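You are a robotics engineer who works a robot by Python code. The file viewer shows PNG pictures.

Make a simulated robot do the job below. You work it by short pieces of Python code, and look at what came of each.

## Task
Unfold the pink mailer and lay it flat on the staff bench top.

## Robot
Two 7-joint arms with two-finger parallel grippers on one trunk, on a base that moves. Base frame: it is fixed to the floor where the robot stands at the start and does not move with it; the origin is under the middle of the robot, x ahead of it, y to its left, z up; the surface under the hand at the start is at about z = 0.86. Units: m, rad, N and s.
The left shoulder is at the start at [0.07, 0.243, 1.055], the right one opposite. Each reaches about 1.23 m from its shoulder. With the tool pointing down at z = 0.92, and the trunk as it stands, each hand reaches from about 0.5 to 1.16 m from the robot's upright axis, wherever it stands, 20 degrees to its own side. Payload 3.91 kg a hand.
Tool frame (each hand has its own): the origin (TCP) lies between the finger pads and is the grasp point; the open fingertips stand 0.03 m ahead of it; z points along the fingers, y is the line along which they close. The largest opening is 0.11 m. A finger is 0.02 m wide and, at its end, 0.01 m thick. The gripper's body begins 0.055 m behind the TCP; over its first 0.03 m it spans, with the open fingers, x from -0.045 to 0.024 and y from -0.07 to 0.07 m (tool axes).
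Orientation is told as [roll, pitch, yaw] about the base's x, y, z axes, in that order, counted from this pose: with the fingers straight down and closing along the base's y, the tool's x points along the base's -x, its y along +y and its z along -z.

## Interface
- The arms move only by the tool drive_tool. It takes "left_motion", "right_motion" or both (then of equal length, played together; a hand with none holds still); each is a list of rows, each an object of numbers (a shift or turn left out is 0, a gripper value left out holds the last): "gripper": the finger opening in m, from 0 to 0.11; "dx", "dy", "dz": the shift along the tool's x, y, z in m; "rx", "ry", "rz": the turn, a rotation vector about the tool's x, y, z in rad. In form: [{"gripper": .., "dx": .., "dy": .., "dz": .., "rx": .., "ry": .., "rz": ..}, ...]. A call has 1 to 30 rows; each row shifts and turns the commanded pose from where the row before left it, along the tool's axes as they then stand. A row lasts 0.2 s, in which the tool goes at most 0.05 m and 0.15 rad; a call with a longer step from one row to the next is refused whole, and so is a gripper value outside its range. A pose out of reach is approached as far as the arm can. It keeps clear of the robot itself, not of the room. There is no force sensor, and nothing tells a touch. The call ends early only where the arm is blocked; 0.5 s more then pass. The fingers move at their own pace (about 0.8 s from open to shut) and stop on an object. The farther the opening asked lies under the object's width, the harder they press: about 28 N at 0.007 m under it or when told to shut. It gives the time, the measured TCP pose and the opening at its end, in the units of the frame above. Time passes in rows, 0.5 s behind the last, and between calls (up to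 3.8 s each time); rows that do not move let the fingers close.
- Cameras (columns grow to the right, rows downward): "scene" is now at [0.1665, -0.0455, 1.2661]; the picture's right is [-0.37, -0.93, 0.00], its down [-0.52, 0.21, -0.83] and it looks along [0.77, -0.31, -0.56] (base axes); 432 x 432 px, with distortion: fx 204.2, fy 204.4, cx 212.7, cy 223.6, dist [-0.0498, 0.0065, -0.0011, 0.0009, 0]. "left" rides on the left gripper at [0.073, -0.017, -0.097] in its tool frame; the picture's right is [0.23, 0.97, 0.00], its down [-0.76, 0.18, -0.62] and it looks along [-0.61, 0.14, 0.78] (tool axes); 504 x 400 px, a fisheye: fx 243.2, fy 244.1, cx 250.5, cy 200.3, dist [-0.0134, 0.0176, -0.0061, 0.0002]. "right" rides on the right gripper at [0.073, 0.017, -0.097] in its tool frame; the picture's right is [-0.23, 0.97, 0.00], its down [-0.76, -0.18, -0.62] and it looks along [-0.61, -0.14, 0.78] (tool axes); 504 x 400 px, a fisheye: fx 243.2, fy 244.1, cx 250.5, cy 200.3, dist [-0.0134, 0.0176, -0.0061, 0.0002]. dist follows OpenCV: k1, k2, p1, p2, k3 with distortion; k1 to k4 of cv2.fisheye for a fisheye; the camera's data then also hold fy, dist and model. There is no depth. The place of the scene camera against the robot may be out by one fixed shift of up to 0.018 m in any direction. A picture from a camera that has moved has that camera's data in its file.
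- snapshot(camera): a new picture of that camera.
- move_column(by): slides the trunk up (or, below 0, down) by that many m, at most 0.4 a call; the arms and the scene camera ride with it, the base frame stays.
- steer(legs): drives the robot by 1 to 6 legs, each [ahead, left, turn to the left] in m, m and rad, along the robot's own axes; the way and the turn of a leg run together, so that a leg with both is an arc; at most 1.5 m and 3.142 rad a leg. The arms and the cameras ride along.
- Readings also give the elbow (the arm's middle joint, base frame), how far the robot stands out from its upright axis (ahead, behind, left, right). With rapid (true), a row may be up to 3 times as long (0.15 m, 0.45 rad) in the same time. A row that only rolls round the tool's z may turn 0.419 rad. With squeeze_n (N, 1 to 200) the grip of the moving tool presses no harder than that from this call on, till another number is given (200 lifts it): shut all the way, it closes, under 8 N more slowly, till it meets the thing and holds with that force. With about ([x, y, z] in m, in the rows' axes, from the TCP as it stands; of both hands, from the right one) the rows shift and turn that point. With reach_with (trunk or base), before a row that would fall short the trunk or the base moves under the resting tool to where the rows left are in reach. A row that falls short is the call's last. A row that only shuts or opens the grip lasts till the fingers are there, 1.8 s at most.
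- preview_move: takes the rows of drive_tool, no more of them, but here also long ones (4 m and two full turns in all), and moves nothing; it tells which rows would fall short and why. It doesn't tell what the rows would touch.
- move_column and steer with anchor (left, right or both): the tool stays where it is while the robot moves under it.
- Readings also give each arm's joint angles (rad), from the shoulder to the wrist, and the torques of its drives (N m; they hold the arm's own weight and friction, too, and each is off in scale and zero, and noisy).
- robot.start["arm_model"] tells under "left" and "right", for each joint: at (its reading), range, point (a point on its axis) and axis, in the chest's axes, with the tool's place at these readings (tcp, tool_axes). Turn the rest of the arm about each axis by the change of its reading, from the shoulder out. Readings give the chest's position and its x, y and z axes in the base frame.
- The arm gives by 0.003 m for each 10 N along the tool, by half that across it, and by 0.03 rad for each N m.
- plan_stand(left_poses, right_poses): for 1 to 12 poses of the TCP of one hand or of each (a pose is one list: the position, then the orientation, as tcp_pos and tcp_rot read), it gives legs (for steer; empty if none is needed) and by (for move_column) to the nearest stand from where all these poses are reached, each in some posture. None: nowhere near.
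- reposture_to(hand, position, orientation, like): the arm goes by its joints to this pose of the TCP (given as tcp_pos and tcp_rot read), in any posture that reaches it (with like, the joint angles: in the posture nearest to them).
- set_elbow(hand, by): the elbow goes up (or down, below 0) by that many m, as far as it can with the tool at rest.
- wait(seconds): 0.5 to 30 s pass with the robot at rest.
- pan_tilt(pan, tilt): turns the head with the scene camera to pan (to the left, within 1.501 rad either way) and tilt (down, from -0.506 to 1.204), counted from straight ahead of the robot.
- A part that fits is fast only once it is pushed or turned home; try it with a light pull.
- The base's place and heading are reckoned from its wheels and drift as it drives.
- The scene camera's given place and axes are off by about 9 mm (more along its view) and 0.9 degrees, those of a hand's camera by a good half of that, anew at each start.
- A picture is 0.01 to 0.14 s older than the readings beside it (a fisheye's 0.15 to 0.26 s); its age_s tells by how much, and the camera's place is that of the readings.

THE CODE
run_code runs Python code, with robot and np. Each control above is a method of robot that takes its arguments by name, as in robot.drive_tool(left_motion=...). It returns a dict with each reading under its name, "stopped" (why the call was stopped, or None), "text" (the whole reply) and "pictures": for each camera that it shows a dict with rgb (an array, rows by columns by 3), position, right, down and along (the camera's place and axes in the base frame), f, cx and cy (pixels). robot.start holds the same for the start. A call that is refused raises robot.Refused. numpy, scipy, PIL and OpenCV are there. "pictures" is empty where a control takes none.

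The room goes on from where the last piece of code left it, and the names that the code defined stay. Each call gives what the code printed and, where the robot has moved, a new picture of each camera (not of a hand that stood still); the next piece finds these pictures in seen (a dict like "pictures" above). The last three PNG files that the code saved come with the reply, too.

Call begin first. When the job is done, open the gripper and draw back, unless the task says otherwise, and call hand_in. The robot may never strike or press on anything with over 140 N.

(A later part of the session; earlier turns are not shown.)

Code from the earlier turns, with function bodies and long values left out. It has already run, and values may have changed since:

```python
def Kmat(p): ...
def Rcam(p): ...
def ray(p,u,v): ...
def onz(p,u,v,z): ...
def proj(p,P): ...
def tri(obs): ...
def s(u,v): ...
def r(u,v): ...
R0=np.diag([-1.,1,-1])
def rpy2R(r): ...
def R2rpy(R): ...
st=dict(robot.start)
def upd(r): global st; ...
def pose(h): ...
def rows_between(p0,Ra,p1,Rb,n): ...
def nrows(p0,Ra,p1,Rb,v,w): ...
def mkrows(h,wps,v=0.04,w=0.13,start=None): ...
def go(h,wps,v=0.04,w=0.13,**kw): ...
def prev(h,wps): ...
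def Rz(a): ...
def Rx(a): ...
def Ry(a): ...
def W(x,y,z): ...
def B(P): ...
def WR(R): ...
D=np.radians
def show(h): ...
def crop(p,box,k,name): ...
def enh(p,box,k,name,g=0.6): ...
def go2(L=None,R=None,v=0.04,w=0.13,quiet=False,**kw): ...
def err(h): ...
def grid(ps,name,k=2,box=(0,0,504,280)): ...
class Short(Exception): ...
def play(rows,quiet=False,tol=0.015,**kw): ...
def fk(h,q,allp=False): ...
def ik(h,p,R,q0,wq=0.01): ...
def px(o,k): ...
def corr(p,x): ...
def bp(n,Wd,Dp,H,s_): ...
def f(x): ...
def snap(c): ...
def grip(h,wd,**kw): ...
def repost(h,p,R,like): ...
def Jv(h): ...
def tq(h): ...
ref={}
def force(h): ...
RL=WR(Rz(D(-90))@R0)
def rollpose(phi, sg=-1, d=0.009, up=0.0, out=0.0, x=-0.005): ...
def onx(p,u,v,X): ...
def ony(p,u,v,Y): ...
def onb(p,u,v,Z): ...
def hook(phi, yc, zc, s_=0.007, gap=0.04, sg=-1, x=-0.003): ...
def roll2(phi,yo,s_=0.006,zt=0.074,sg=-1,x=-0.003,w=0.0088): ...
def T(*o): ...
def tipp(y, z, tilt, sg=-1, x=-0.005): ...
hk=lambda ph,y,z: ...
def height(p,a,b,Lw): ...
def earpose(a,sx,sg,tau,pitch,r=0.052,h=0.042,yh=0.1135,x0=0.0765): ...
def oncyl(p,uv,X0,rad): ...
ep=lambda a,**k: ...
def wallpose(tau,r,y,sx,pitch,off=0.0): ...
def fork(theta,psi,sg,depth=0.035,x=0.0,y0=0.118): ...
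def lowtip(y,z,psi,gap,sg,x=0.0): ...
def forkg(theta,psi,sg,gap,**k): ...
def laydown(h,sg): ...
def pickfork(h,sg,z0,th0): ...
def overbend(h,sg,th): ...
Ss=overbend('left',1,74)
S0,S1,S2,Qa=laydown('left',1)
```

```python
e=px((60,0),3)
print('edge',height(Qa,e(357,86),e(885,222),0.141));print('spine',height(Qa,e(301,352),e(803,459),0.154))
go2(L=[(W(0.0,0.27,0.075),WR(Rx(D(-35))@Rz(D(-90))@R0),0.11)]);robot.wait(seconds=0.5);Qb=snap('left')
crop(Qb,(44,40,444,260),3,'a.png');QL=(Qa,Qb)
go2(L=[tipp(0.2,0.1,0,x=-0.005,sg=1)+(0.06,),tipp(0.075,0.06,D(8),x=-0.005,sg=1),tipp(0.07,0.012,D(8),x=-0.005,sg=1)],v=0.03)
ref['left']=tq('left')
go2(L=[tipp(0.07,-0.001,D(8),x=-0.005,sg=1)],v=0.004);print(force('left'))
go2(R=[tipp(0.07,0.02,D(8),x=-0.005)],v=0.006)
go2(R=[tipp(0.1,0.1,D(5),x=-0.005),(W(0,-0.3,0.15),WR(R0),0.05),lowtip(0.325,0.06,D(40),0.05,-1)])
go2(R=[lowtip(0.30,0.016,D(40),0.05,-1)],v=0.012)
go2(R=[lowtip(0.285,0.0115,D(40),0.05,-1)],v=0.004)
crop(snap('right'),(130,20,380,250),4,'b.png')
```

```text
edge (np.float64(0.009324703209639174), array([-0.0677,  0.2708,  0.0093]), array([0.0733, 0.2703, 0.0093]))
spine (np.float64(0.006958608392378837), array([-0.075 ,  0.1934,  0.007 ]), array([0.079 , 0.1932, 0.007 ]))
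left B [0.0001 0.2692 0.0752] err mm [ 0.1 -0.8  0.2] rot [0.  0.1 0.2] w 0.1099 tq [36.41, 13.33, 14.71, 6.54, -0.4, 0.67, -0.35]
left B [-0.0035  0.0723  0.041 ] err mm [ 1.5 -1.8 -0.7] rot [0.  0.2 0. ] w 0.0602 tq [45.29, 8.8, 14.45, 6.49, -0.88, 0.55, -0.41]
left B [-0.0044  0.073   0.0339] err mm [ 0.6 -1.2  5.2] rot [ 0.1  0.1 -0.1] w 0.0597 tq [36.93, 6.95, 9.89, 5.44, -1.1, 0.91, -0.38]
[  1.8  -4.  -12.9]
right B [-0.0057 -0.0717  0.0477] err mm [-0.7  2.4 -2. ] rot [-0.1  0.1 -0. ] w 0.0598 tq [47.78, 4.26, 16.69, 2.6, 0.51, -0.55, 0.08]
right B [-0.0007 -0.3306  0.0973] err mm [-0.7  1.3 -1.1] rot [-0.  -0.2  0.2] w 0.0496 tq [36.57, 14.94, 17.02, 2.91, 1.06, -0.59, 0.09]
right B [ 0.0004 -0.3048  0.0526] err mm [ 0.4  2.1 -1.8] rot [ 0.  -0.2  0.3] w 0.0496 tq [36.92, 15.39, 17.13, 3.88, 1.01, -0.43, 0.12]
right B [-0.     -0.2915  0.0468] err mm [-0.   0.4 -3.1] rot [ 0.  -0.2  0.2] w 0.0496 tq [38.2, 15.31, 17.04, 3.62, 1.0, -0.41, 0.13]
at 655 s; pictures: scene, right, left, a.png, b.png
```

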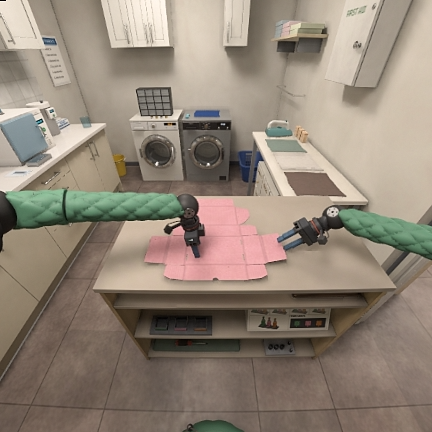

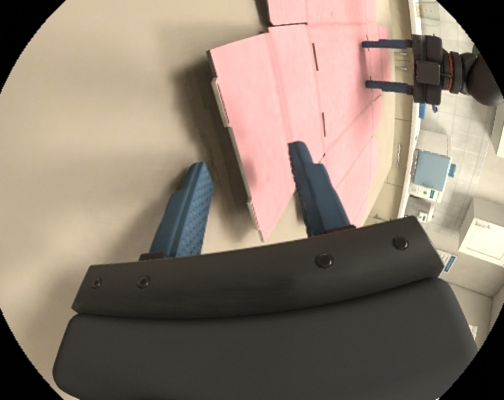

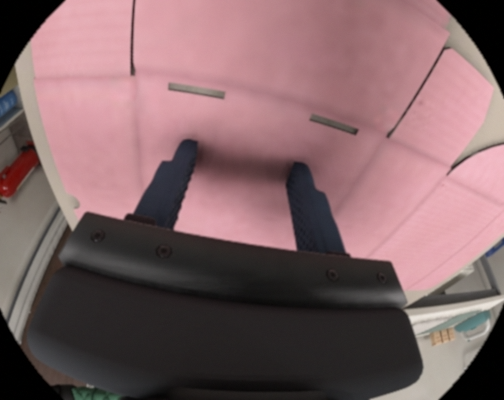

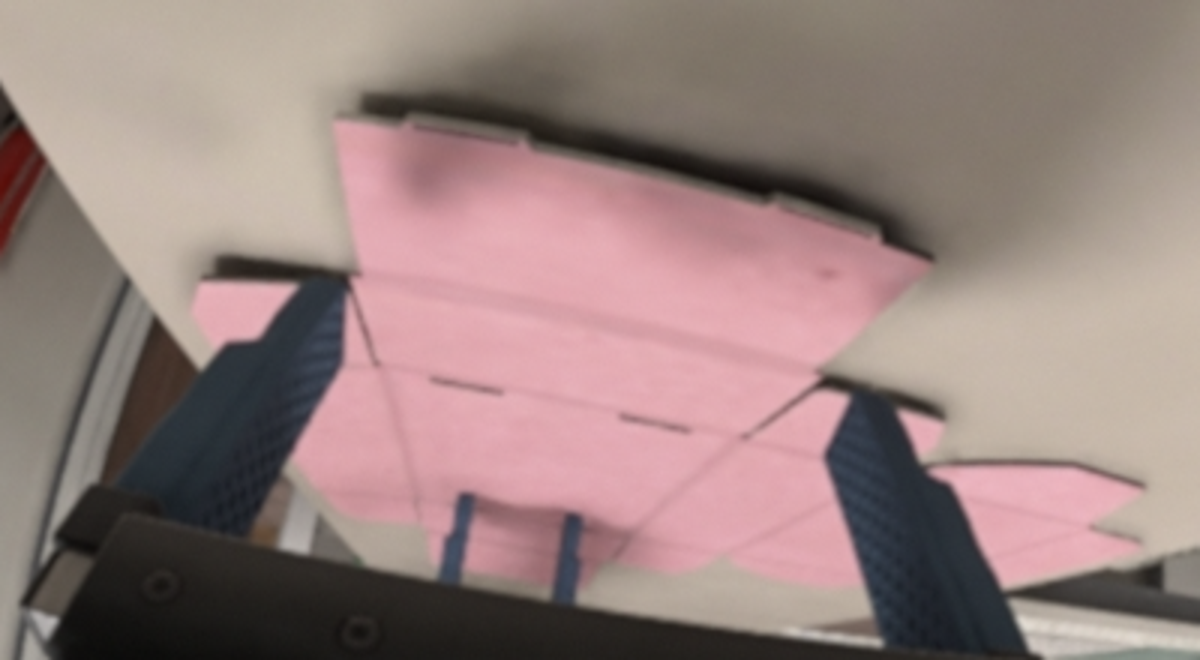

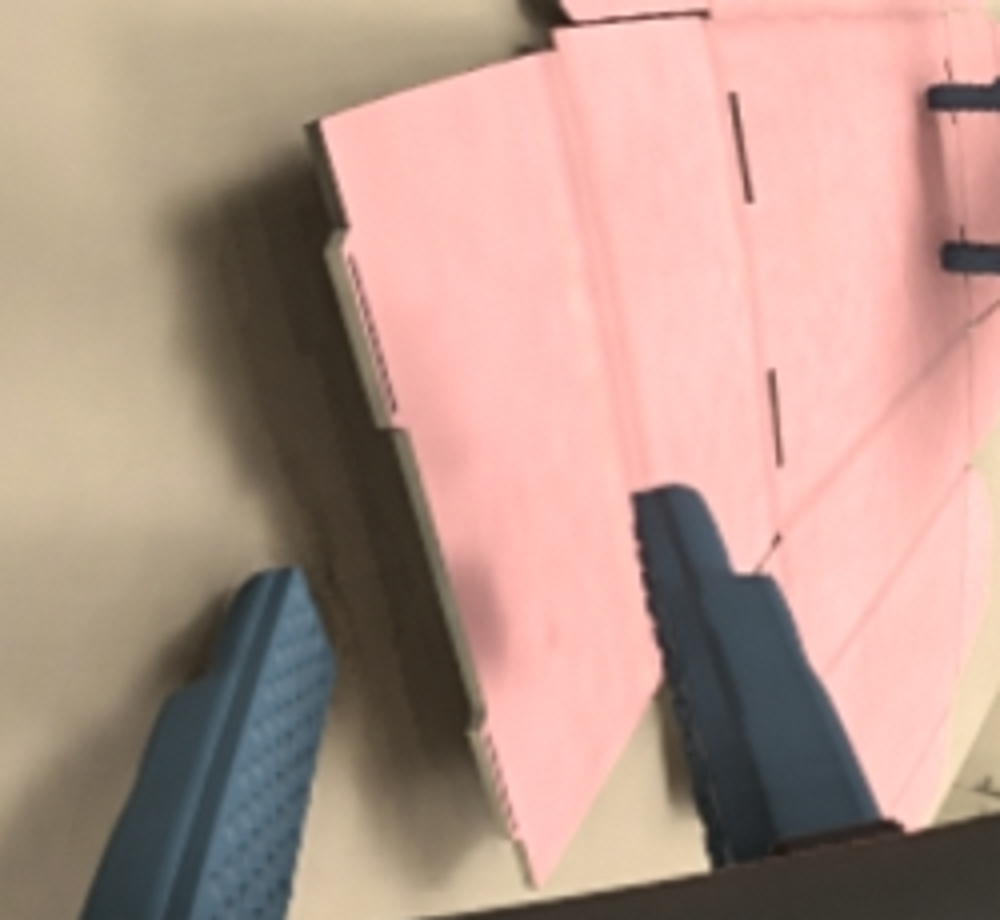

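```python
e1=px((60,0),3);e2=px((44,40),3)
for n,a_,b_ in [('edge F',(357,86),(335,122)),('edge B',(885,222),(934,264)),('ear F',(134,356),(201,281)),('ear B',(933,522),(945,421)),('dust',(1134,615),(1144,489))]:
    print(n,T((QL[0],*e1(*a_)),(QL[1],*e2(*b_))))
go2(R=[lowtip(0.264,0.0115,D(40),0.05,-1)],v=0.004);Q1=snap('right')
go2(R=[lowtip(0.257,0.017,D(40),0.05,-1)],v=0.003);Q2=snap('right')
grid([Q1,Q2],'a.png',k=3,box=(130,20,380,250))
```

```text
edge F (array([-0.0679,  0.2708,  0.0081]), [0.0001, 0.0001])
edge B (array([0.0734, 0.2701, 0.0081]), [0.0005, 0.0005])
ear F (array([-0.13  ,  0.1865,  0.0101]), [0.0005, 0.0005])
ear B (array([0.1368, 0.1831, 0.0042]), [0.0005, 0.0005])
dust (array([0.2733, 0.1689, 0.0017]), [0.0005, 0.0005])
right B [ 0.0003 -0.2683  0.047 ] err mm [ 0.3  2.6 -2.9] rot [ 0.  -0.2  0.3] w 0.0496 tq [38.83, 15.48, 16.52, 3.84, 0.93, -0.34, 0.17]
right B [ 0.0002 -0.2626  0.0536] err mm [ 0.2  1.3 -1.8] rot [ 0.1 -0.2  0.1] w 0.0496 tq [38.63, 14.86, 17.02, 3.97, 0.96, -0.42, 0.16]
at 657 s; pictures: scene, right, a.png
```

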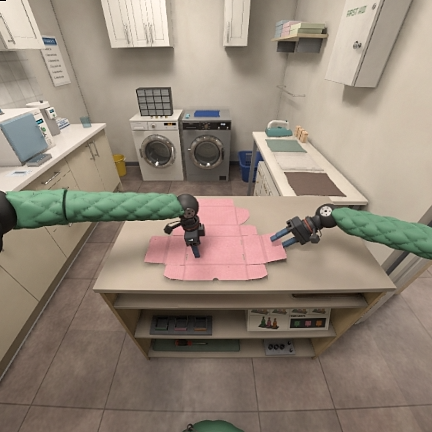

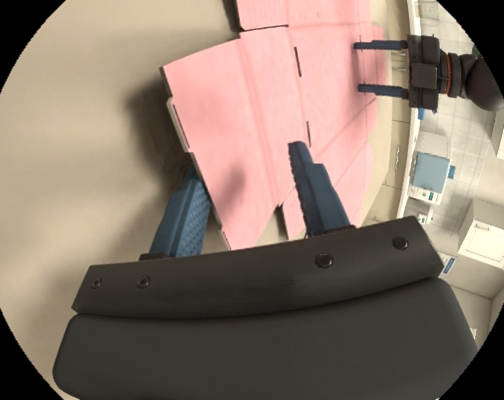

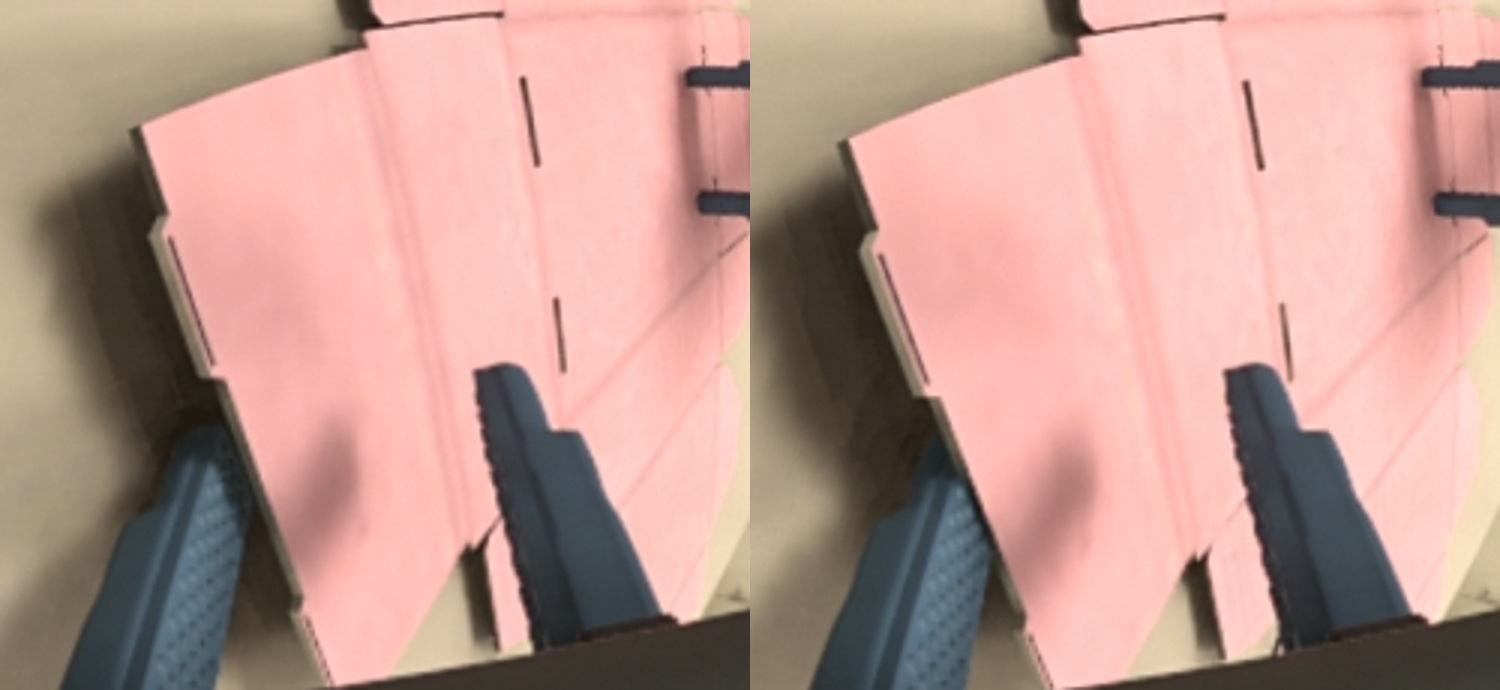

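```python
go2(R=[lowtip(0.243,0.030,D(40),0.05,-1),forkg(D(29),D(40),-1,0.05)],v=0.005)
for g_ in (0.04,0.03,0.02,0.012,0.005): go2(R=[forkg(D(29),D(40),-1,g_)],quiet=True)
err('right');Sa=snap('scene')
Ss=overbend('right',-1,77)
S0,S1,S2,Qa=laydown('right',-1)
grid([Sa,Ss[0],S0,S2],'b.png',k=6,box=(210,180,330,285));crop(Qa,(60,0,460,260),3,'a.png')
```

```text
right B [ 0.0003 -0.2237  0.1009] err mm [ 0.3  2.3 -1.4] rot [-0.  -0.2  0.3] w 0.0498 tq [39.65, 11.68, 16.93, 3.59, 0.95, -0.39, 0.18]
right B [-0.0008 -0.241   0.0829] err mm [-0.8 -0.5 -2.1] rot [0.1 0.2 0.1] w 0.0028 tq [38.58, 9.15, 15.99, 5.73, 1.23, -0.25, 0.12]
right B [-0.0006 -0.1883  0.1234] err mm [-0.6  0.6 -0.4] rot [0.1 0.2 0.1] w 0.0057 tq [40.9, 9.95, 17.51, 4.56, 1.18, -0.18, 0.11]
right B [-0.0004 -0.2286  0.0978] err mm [-0.4  0.8 -2.6] rot [0.2 0.2 0.1] w 0.0052 tq [39.64, 12.91, 17.54, 3.71, 1.08, -0.45, 0.08]
right B [-0.0006 -0.2289  0.0978] err mm [-0.6  0.5 -2.6] rot [ 0.2 -0.2  0.1] w 0.0401 tq [39.66, 13.05, 17.32, 3.78, 0.99, -0.36, 0.14]
right B [ 0.0009 -0.2663  0.1305] err mm [ 0.9  1.3 -2.1] rot [ 0.2 -0.2  0.1] w 0.0401 tq [38.37, 11.49, 17.14, 2.79, 1.02, -0.46, 0.15]
right B [-0.0013 -0.1595  0.1384] err mm [-1.3  0.5 -1.6] rot [-0.1  0.1  0.3] w 0.0301 tq [46.2, 3.29, 17.59, 1.16, 0.47, -0.76, 0.16]
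right B [-0.0008 -0.1496  0.0823] err mm [-0.8  0.2 -2.2] rot [0.3 0.  0. ] w 0.0301 tq [48.7, 4.23, 16.61, 2.48, 0.14, -0.85, 0.16]
right B [ 0.0012 -0.1788  0.0364] err mm [ 1.2  1.2 -1.6] rot [ 0.2 -0.3  0.1] w 0.0298 tq [45.72, 5.29, 16.01, 2.94, 0.26, -0.8, 0.2]
right B [ 0.     -0.1776  0.0334] err mm [0.  2.4 5.4] rot [ 0.1 -0.2  0. ] w 0.0299 tq [36.13, 3.84, 10.32, 1.4, 0.22, -0.1, 0.12]
right B [-0.0002 -0.1787  0.0494] err mm [-0.2  1.3 -0.6] rot [ 0.1 -0.1  0.1] w 0.0299 tq [46.05, 5.02, 16.74, 2.72, 0.41, -0.75, 0.12]
right B [-0.0012 -0.1982  0.0979] err mm [-1.2  1.8 -2.1] rot [ 0.1 -0.2  0.1] w 0.0299 tq [45.31, 4.49, 16.46, 2.18, 0.44, -0.72, 0.08]
at 711 s; pictures: scene, right, b.png, a.png
```

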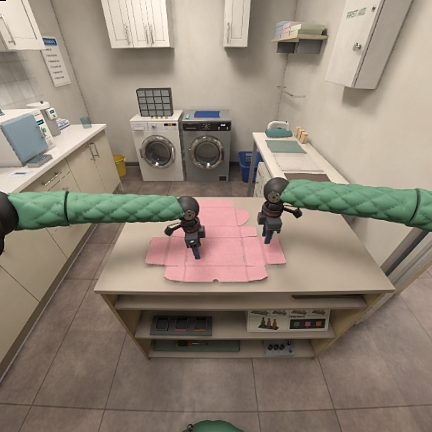

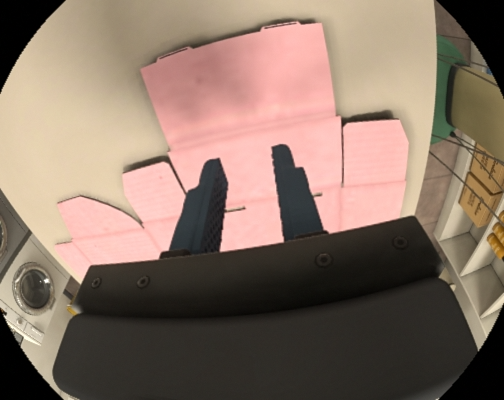

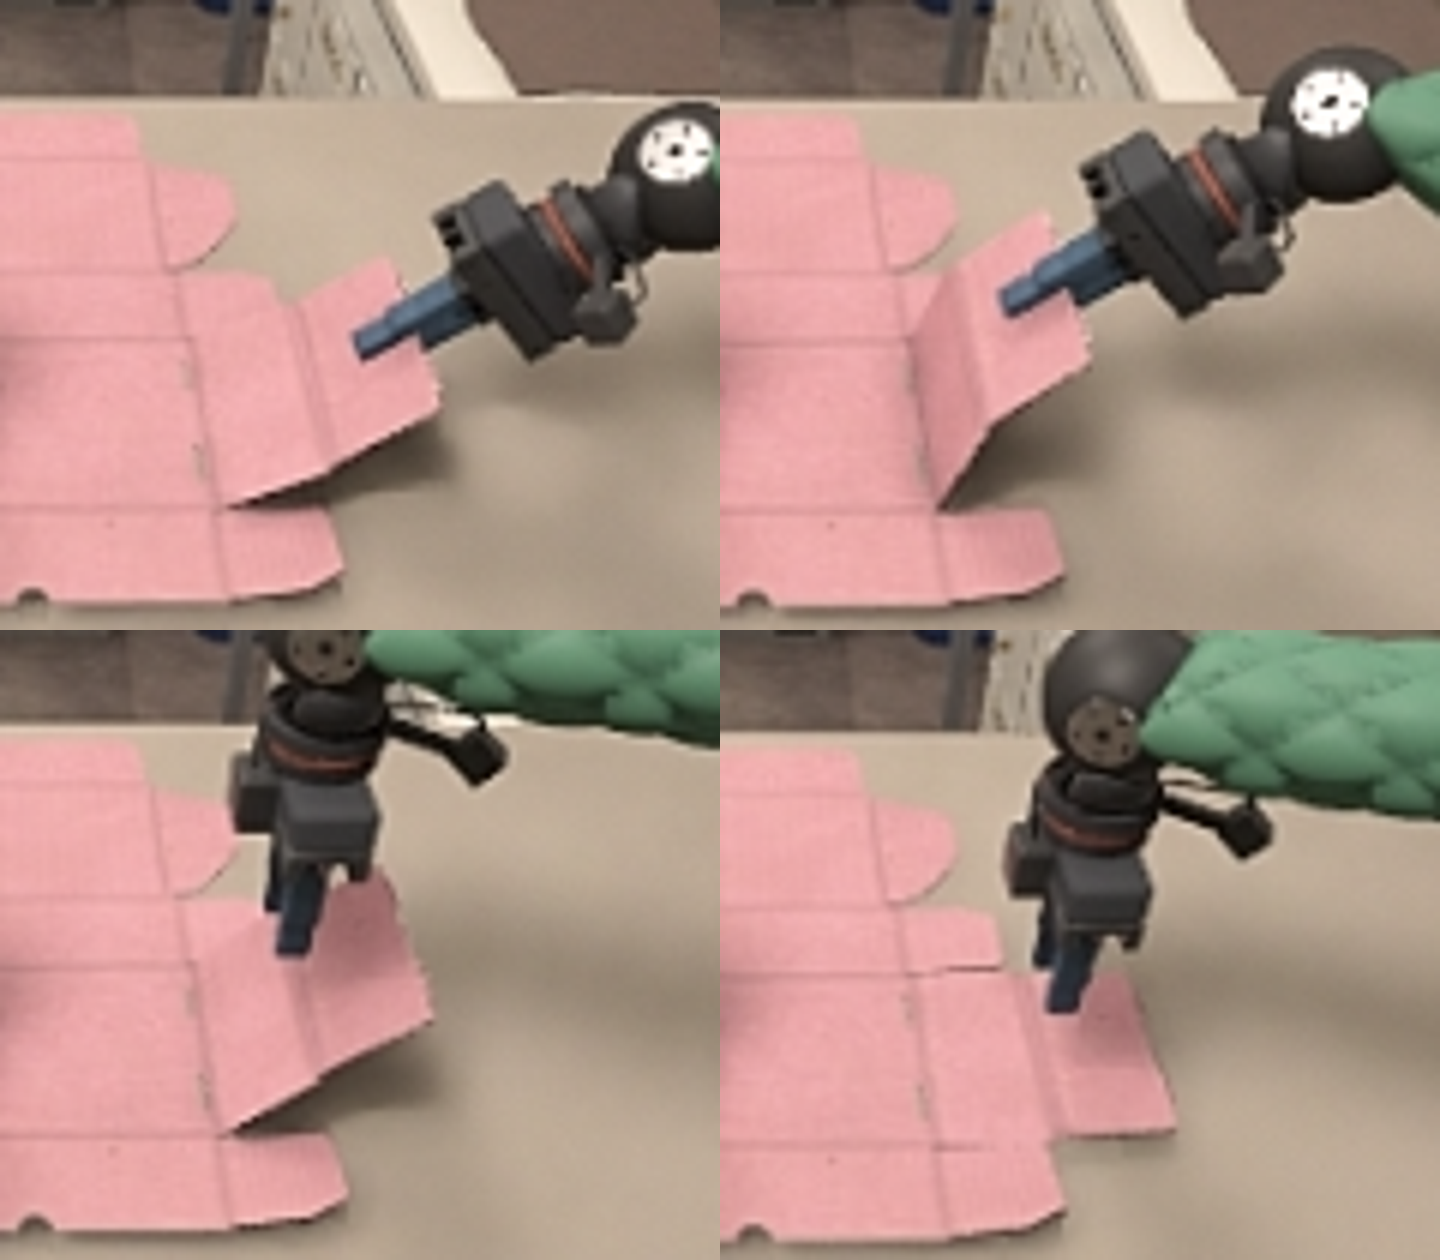

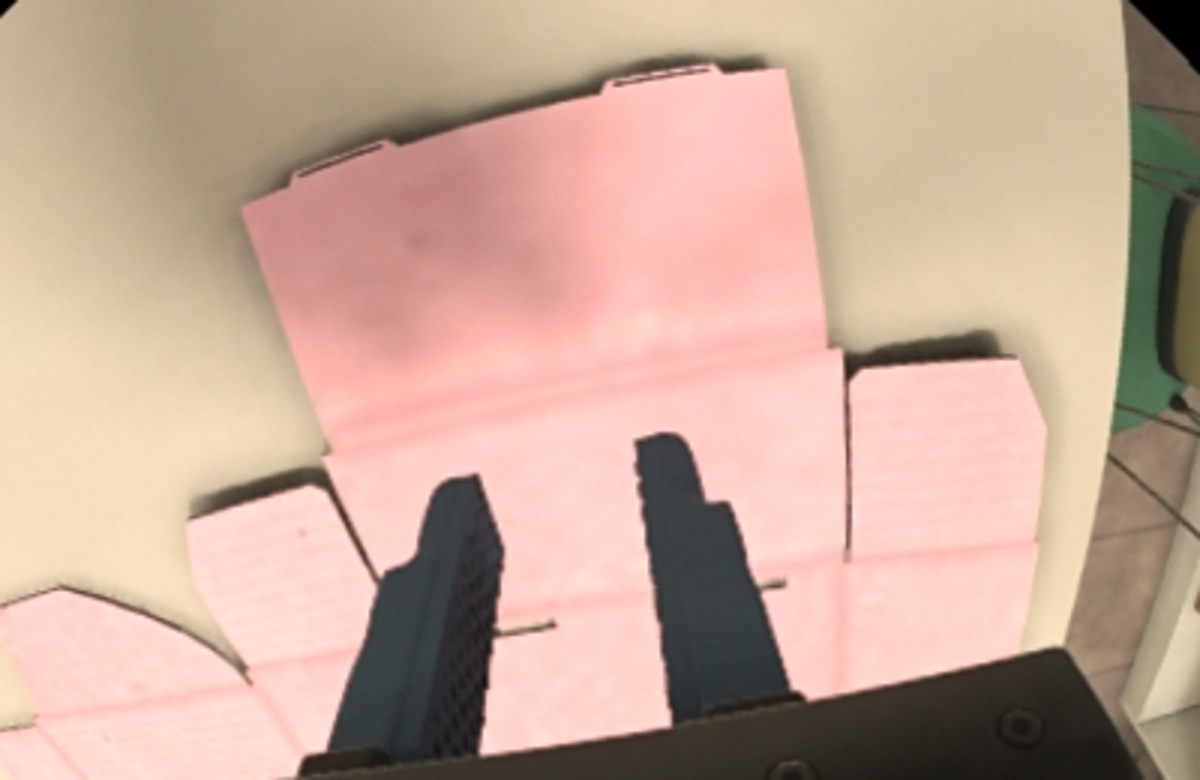

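```python
go2(L=[tipp(0.07,0.025,D(8),x=-0.005,sg=1)],v=0.006)
go2(L=[tipp(0.1,0.12,D(5),x=-0.005,sg=1)+(0.11,),(W(-0.1,0.36,0.3),WR(R0))])
robot.wait(seconds=10)
Qa=snap('right')
go2(R=[(W(0.0,-0.27,0.075),WR(Rx(D(35))@Rz(D(90))@R0),0.11)]);robot.wait(seconds=0.5);Qb=snap('right')
go2(R=[(W(0.0,-0.27,0.14),None),(W(0.24,-0.2,0.14),None),(W(0.26,-0.2,0.08),None)]);robot.wait(seconds=0.5);Qc=snap('right')
go2(R=[(W(0.2,-0.3,0.2),None),(W(-0.1,-0.36,0.3),WR(R0))])
crop(Qb,(60,40,460,260),3,'a.png');crop(Qc,(20,20,504,260),2.5,'b.png');crop(snap('scene'),(125,180,305,295),7,'c.png')
e=px((60,0),3);print('edge',height(Qa,e(785,68),e(241,209),0.141))
```

```text
left B [-0.0039  0.074   0.056 ] err mm [ 1.1 -0.2  1.3] rot [-0.   0.2  0.1] w 0.06 tq [44.02, 8.96, 14.59, 7.15, -0.86, 0.38, -0.32]
left B [-0.0992  0.3584  0.3006] err mm [ 0.8 -1.6  0.6] rot [-0.3 -0.2 -0. ] w 0.1096 tq [28.76, 2.28, 14.0, 0.87, -0.9, 0.33, -0.28]
right B [-0.0003 -0.2691  0.0727] err mm [-0.3  0.9 -2.3] rot [0.1 0.  0.3] w 0.1091 tq [39.29, 11.36, 16.82, 3.02, 0.83, -0.33, 0.15]
right B [ 0.2601 -0.1998  0.0776] err mm [ 0.1  0.2 -2.4] rot [-0.1  0.  -0.1] w 0.1091 tq [58.29, 6.8, 14.85, 3.59, 0.93, -0.37, 0.13]
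right B [-0.1004 -0.3586  0.2989] err mm [-0.4  1.4 -1.1] rot [ 0.  -0.   0.2] w 0.1091 tq [31.82, -2.64, 15.78, -2.14, 0.29, -0.63, 0.14]
edge (np.float64(0.009150061243734473), array([-0.0701, -0.2712,  0.0092]), array([ 0.0709, -0.2713,  0.0092]))
at 738 s; pictures: scene, right, left, a.png, b.png, c.png
```

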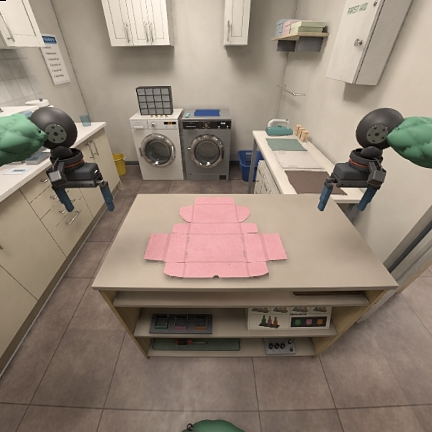

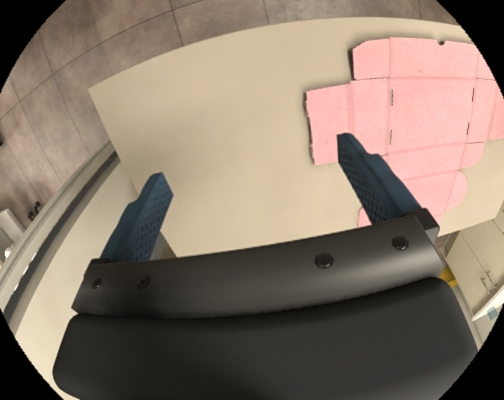

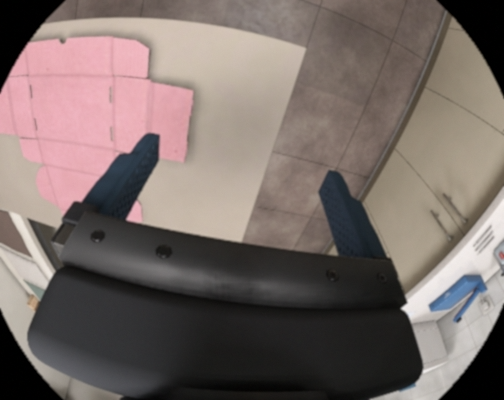

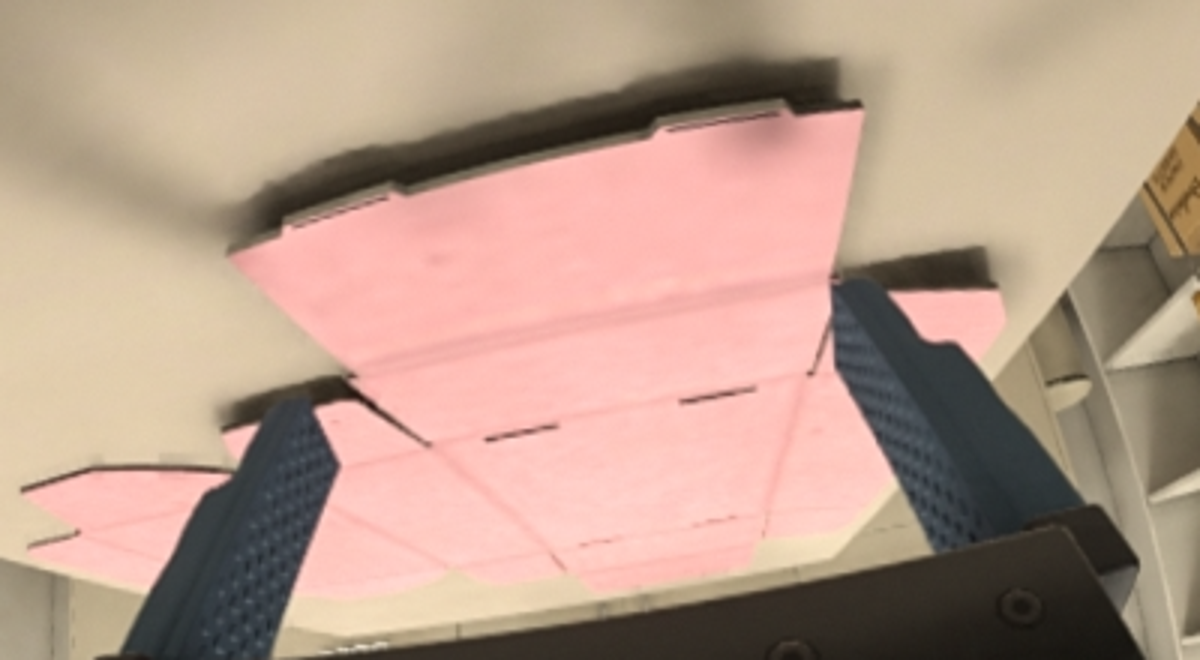

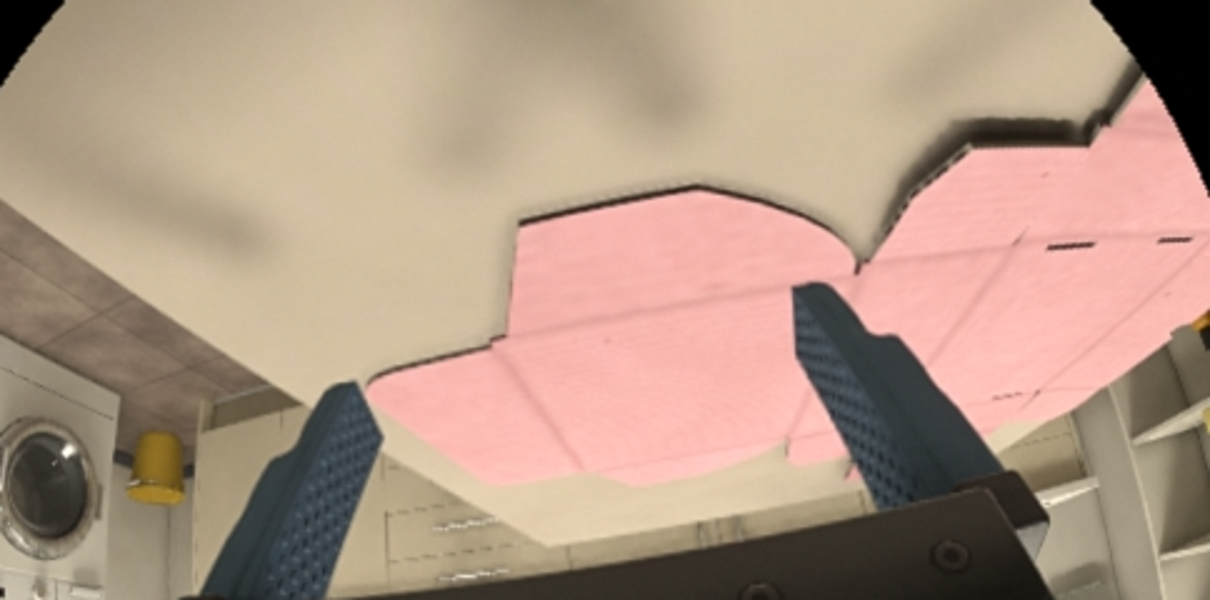

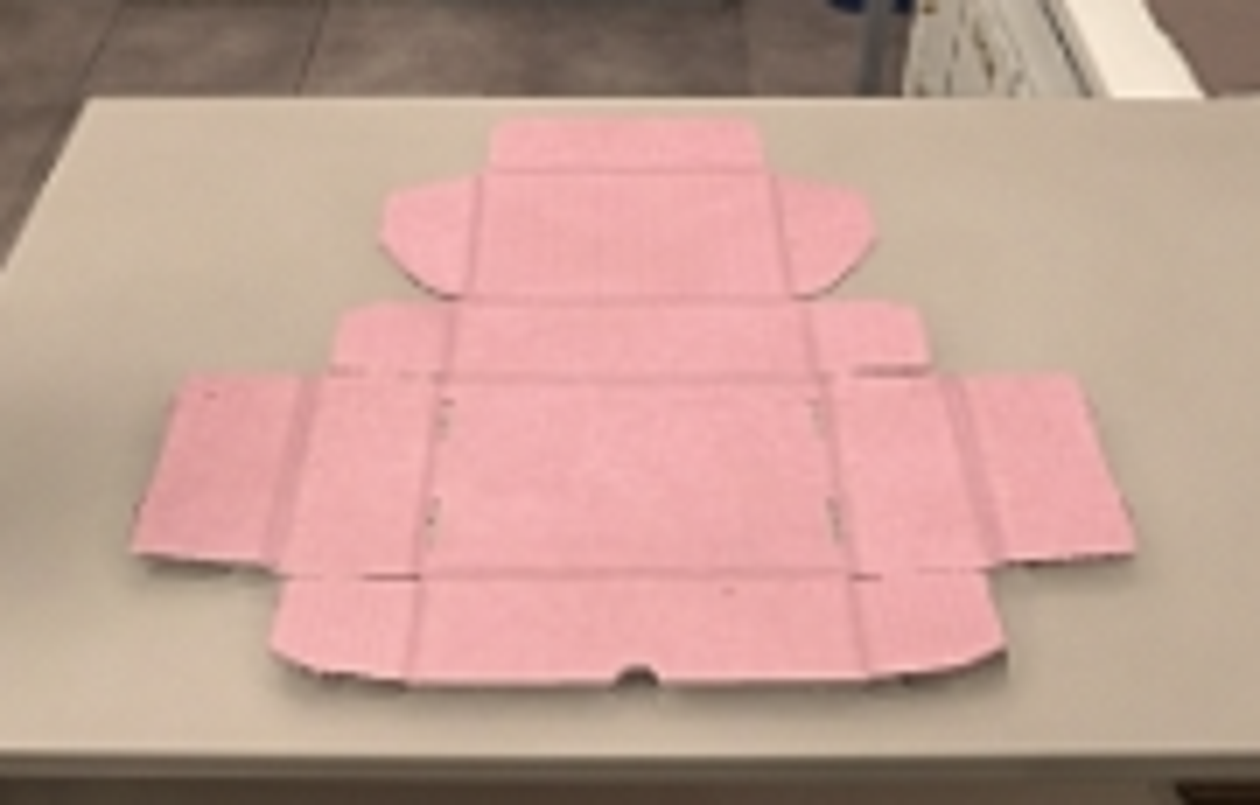

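```python
go2(L=[(W(0,0.26,0.18),RL,0.03),tipp(0.2,0.07,0,sg=1,x=0)]);robot.wait(seconds=0.5);Qn=snap('left')
go2(L=[(W(0,0.26,0.2),None,0.11),(W(-0.12,0.36,0.3),WR(R0))])
grid([QL[0],Qn],'a.png',k=2,box=(60,0,460,260))
print(st['left_width'],st['right_width'])
```

```text
left B [0.0003 0.1992 0.0998] err mm [ 0.3 -0.8 -0.2] rot [ 0.2 -0.1  0.1] w 0.0295 tq [42.13, 8.3, 14.7, 5.21, -0.76, 0.32, -0.35]
left B [-0.1195  0.3598  0.2998] err mm [ 0.5 -0.2 -0.2] rot [-0.1 -0.1  0.1] w 0.1097 tq [28.02, 2.31, 13.53, 0.7, -0.85, 0.32, -0.31]
0.1097 0.1091
at 747 s; pictures: scene, left, a.png
```

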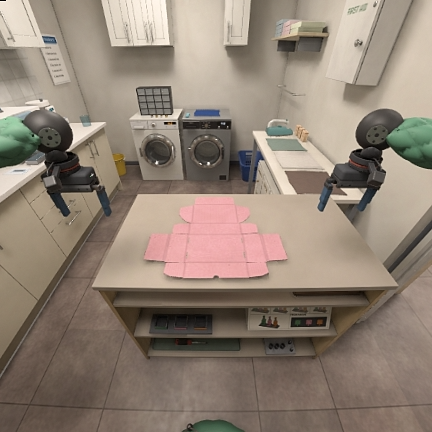

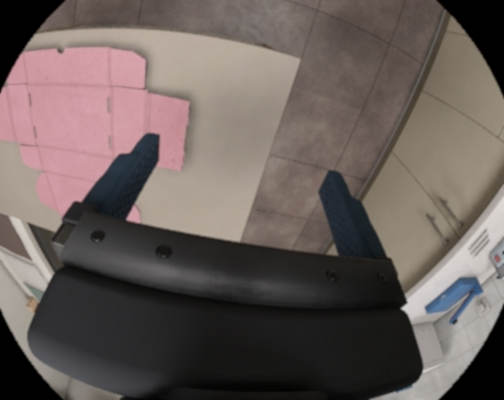

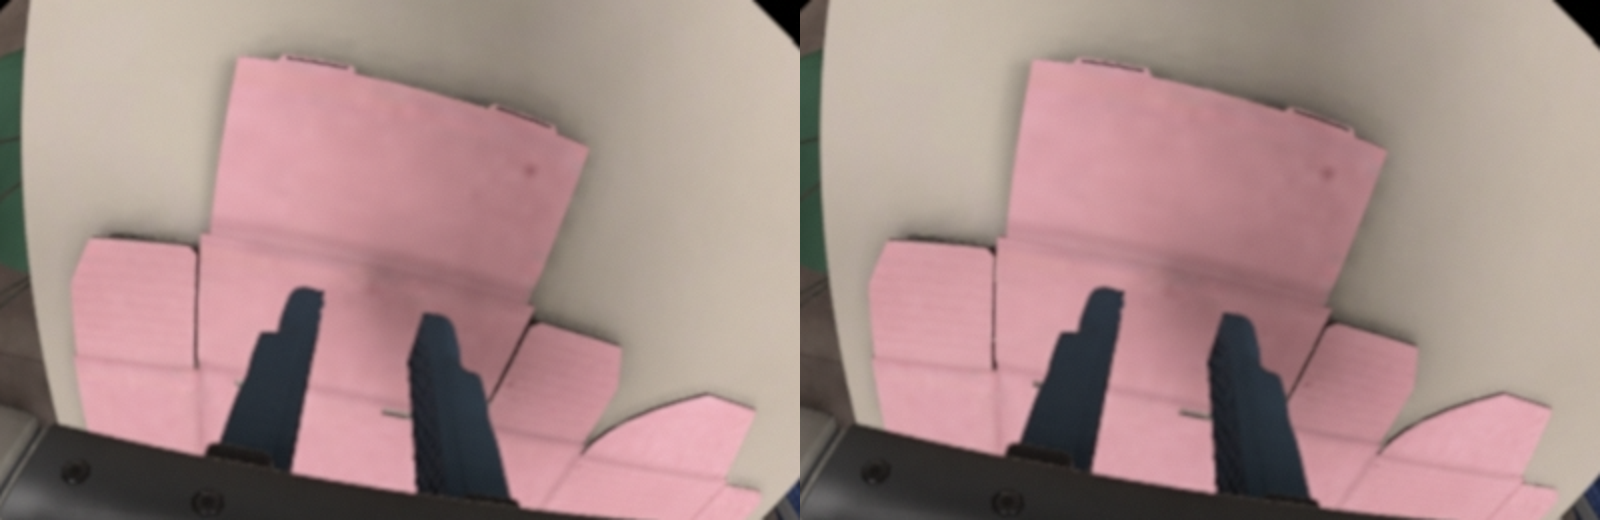

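Request:
hand_in()

```text
Handed in.
```

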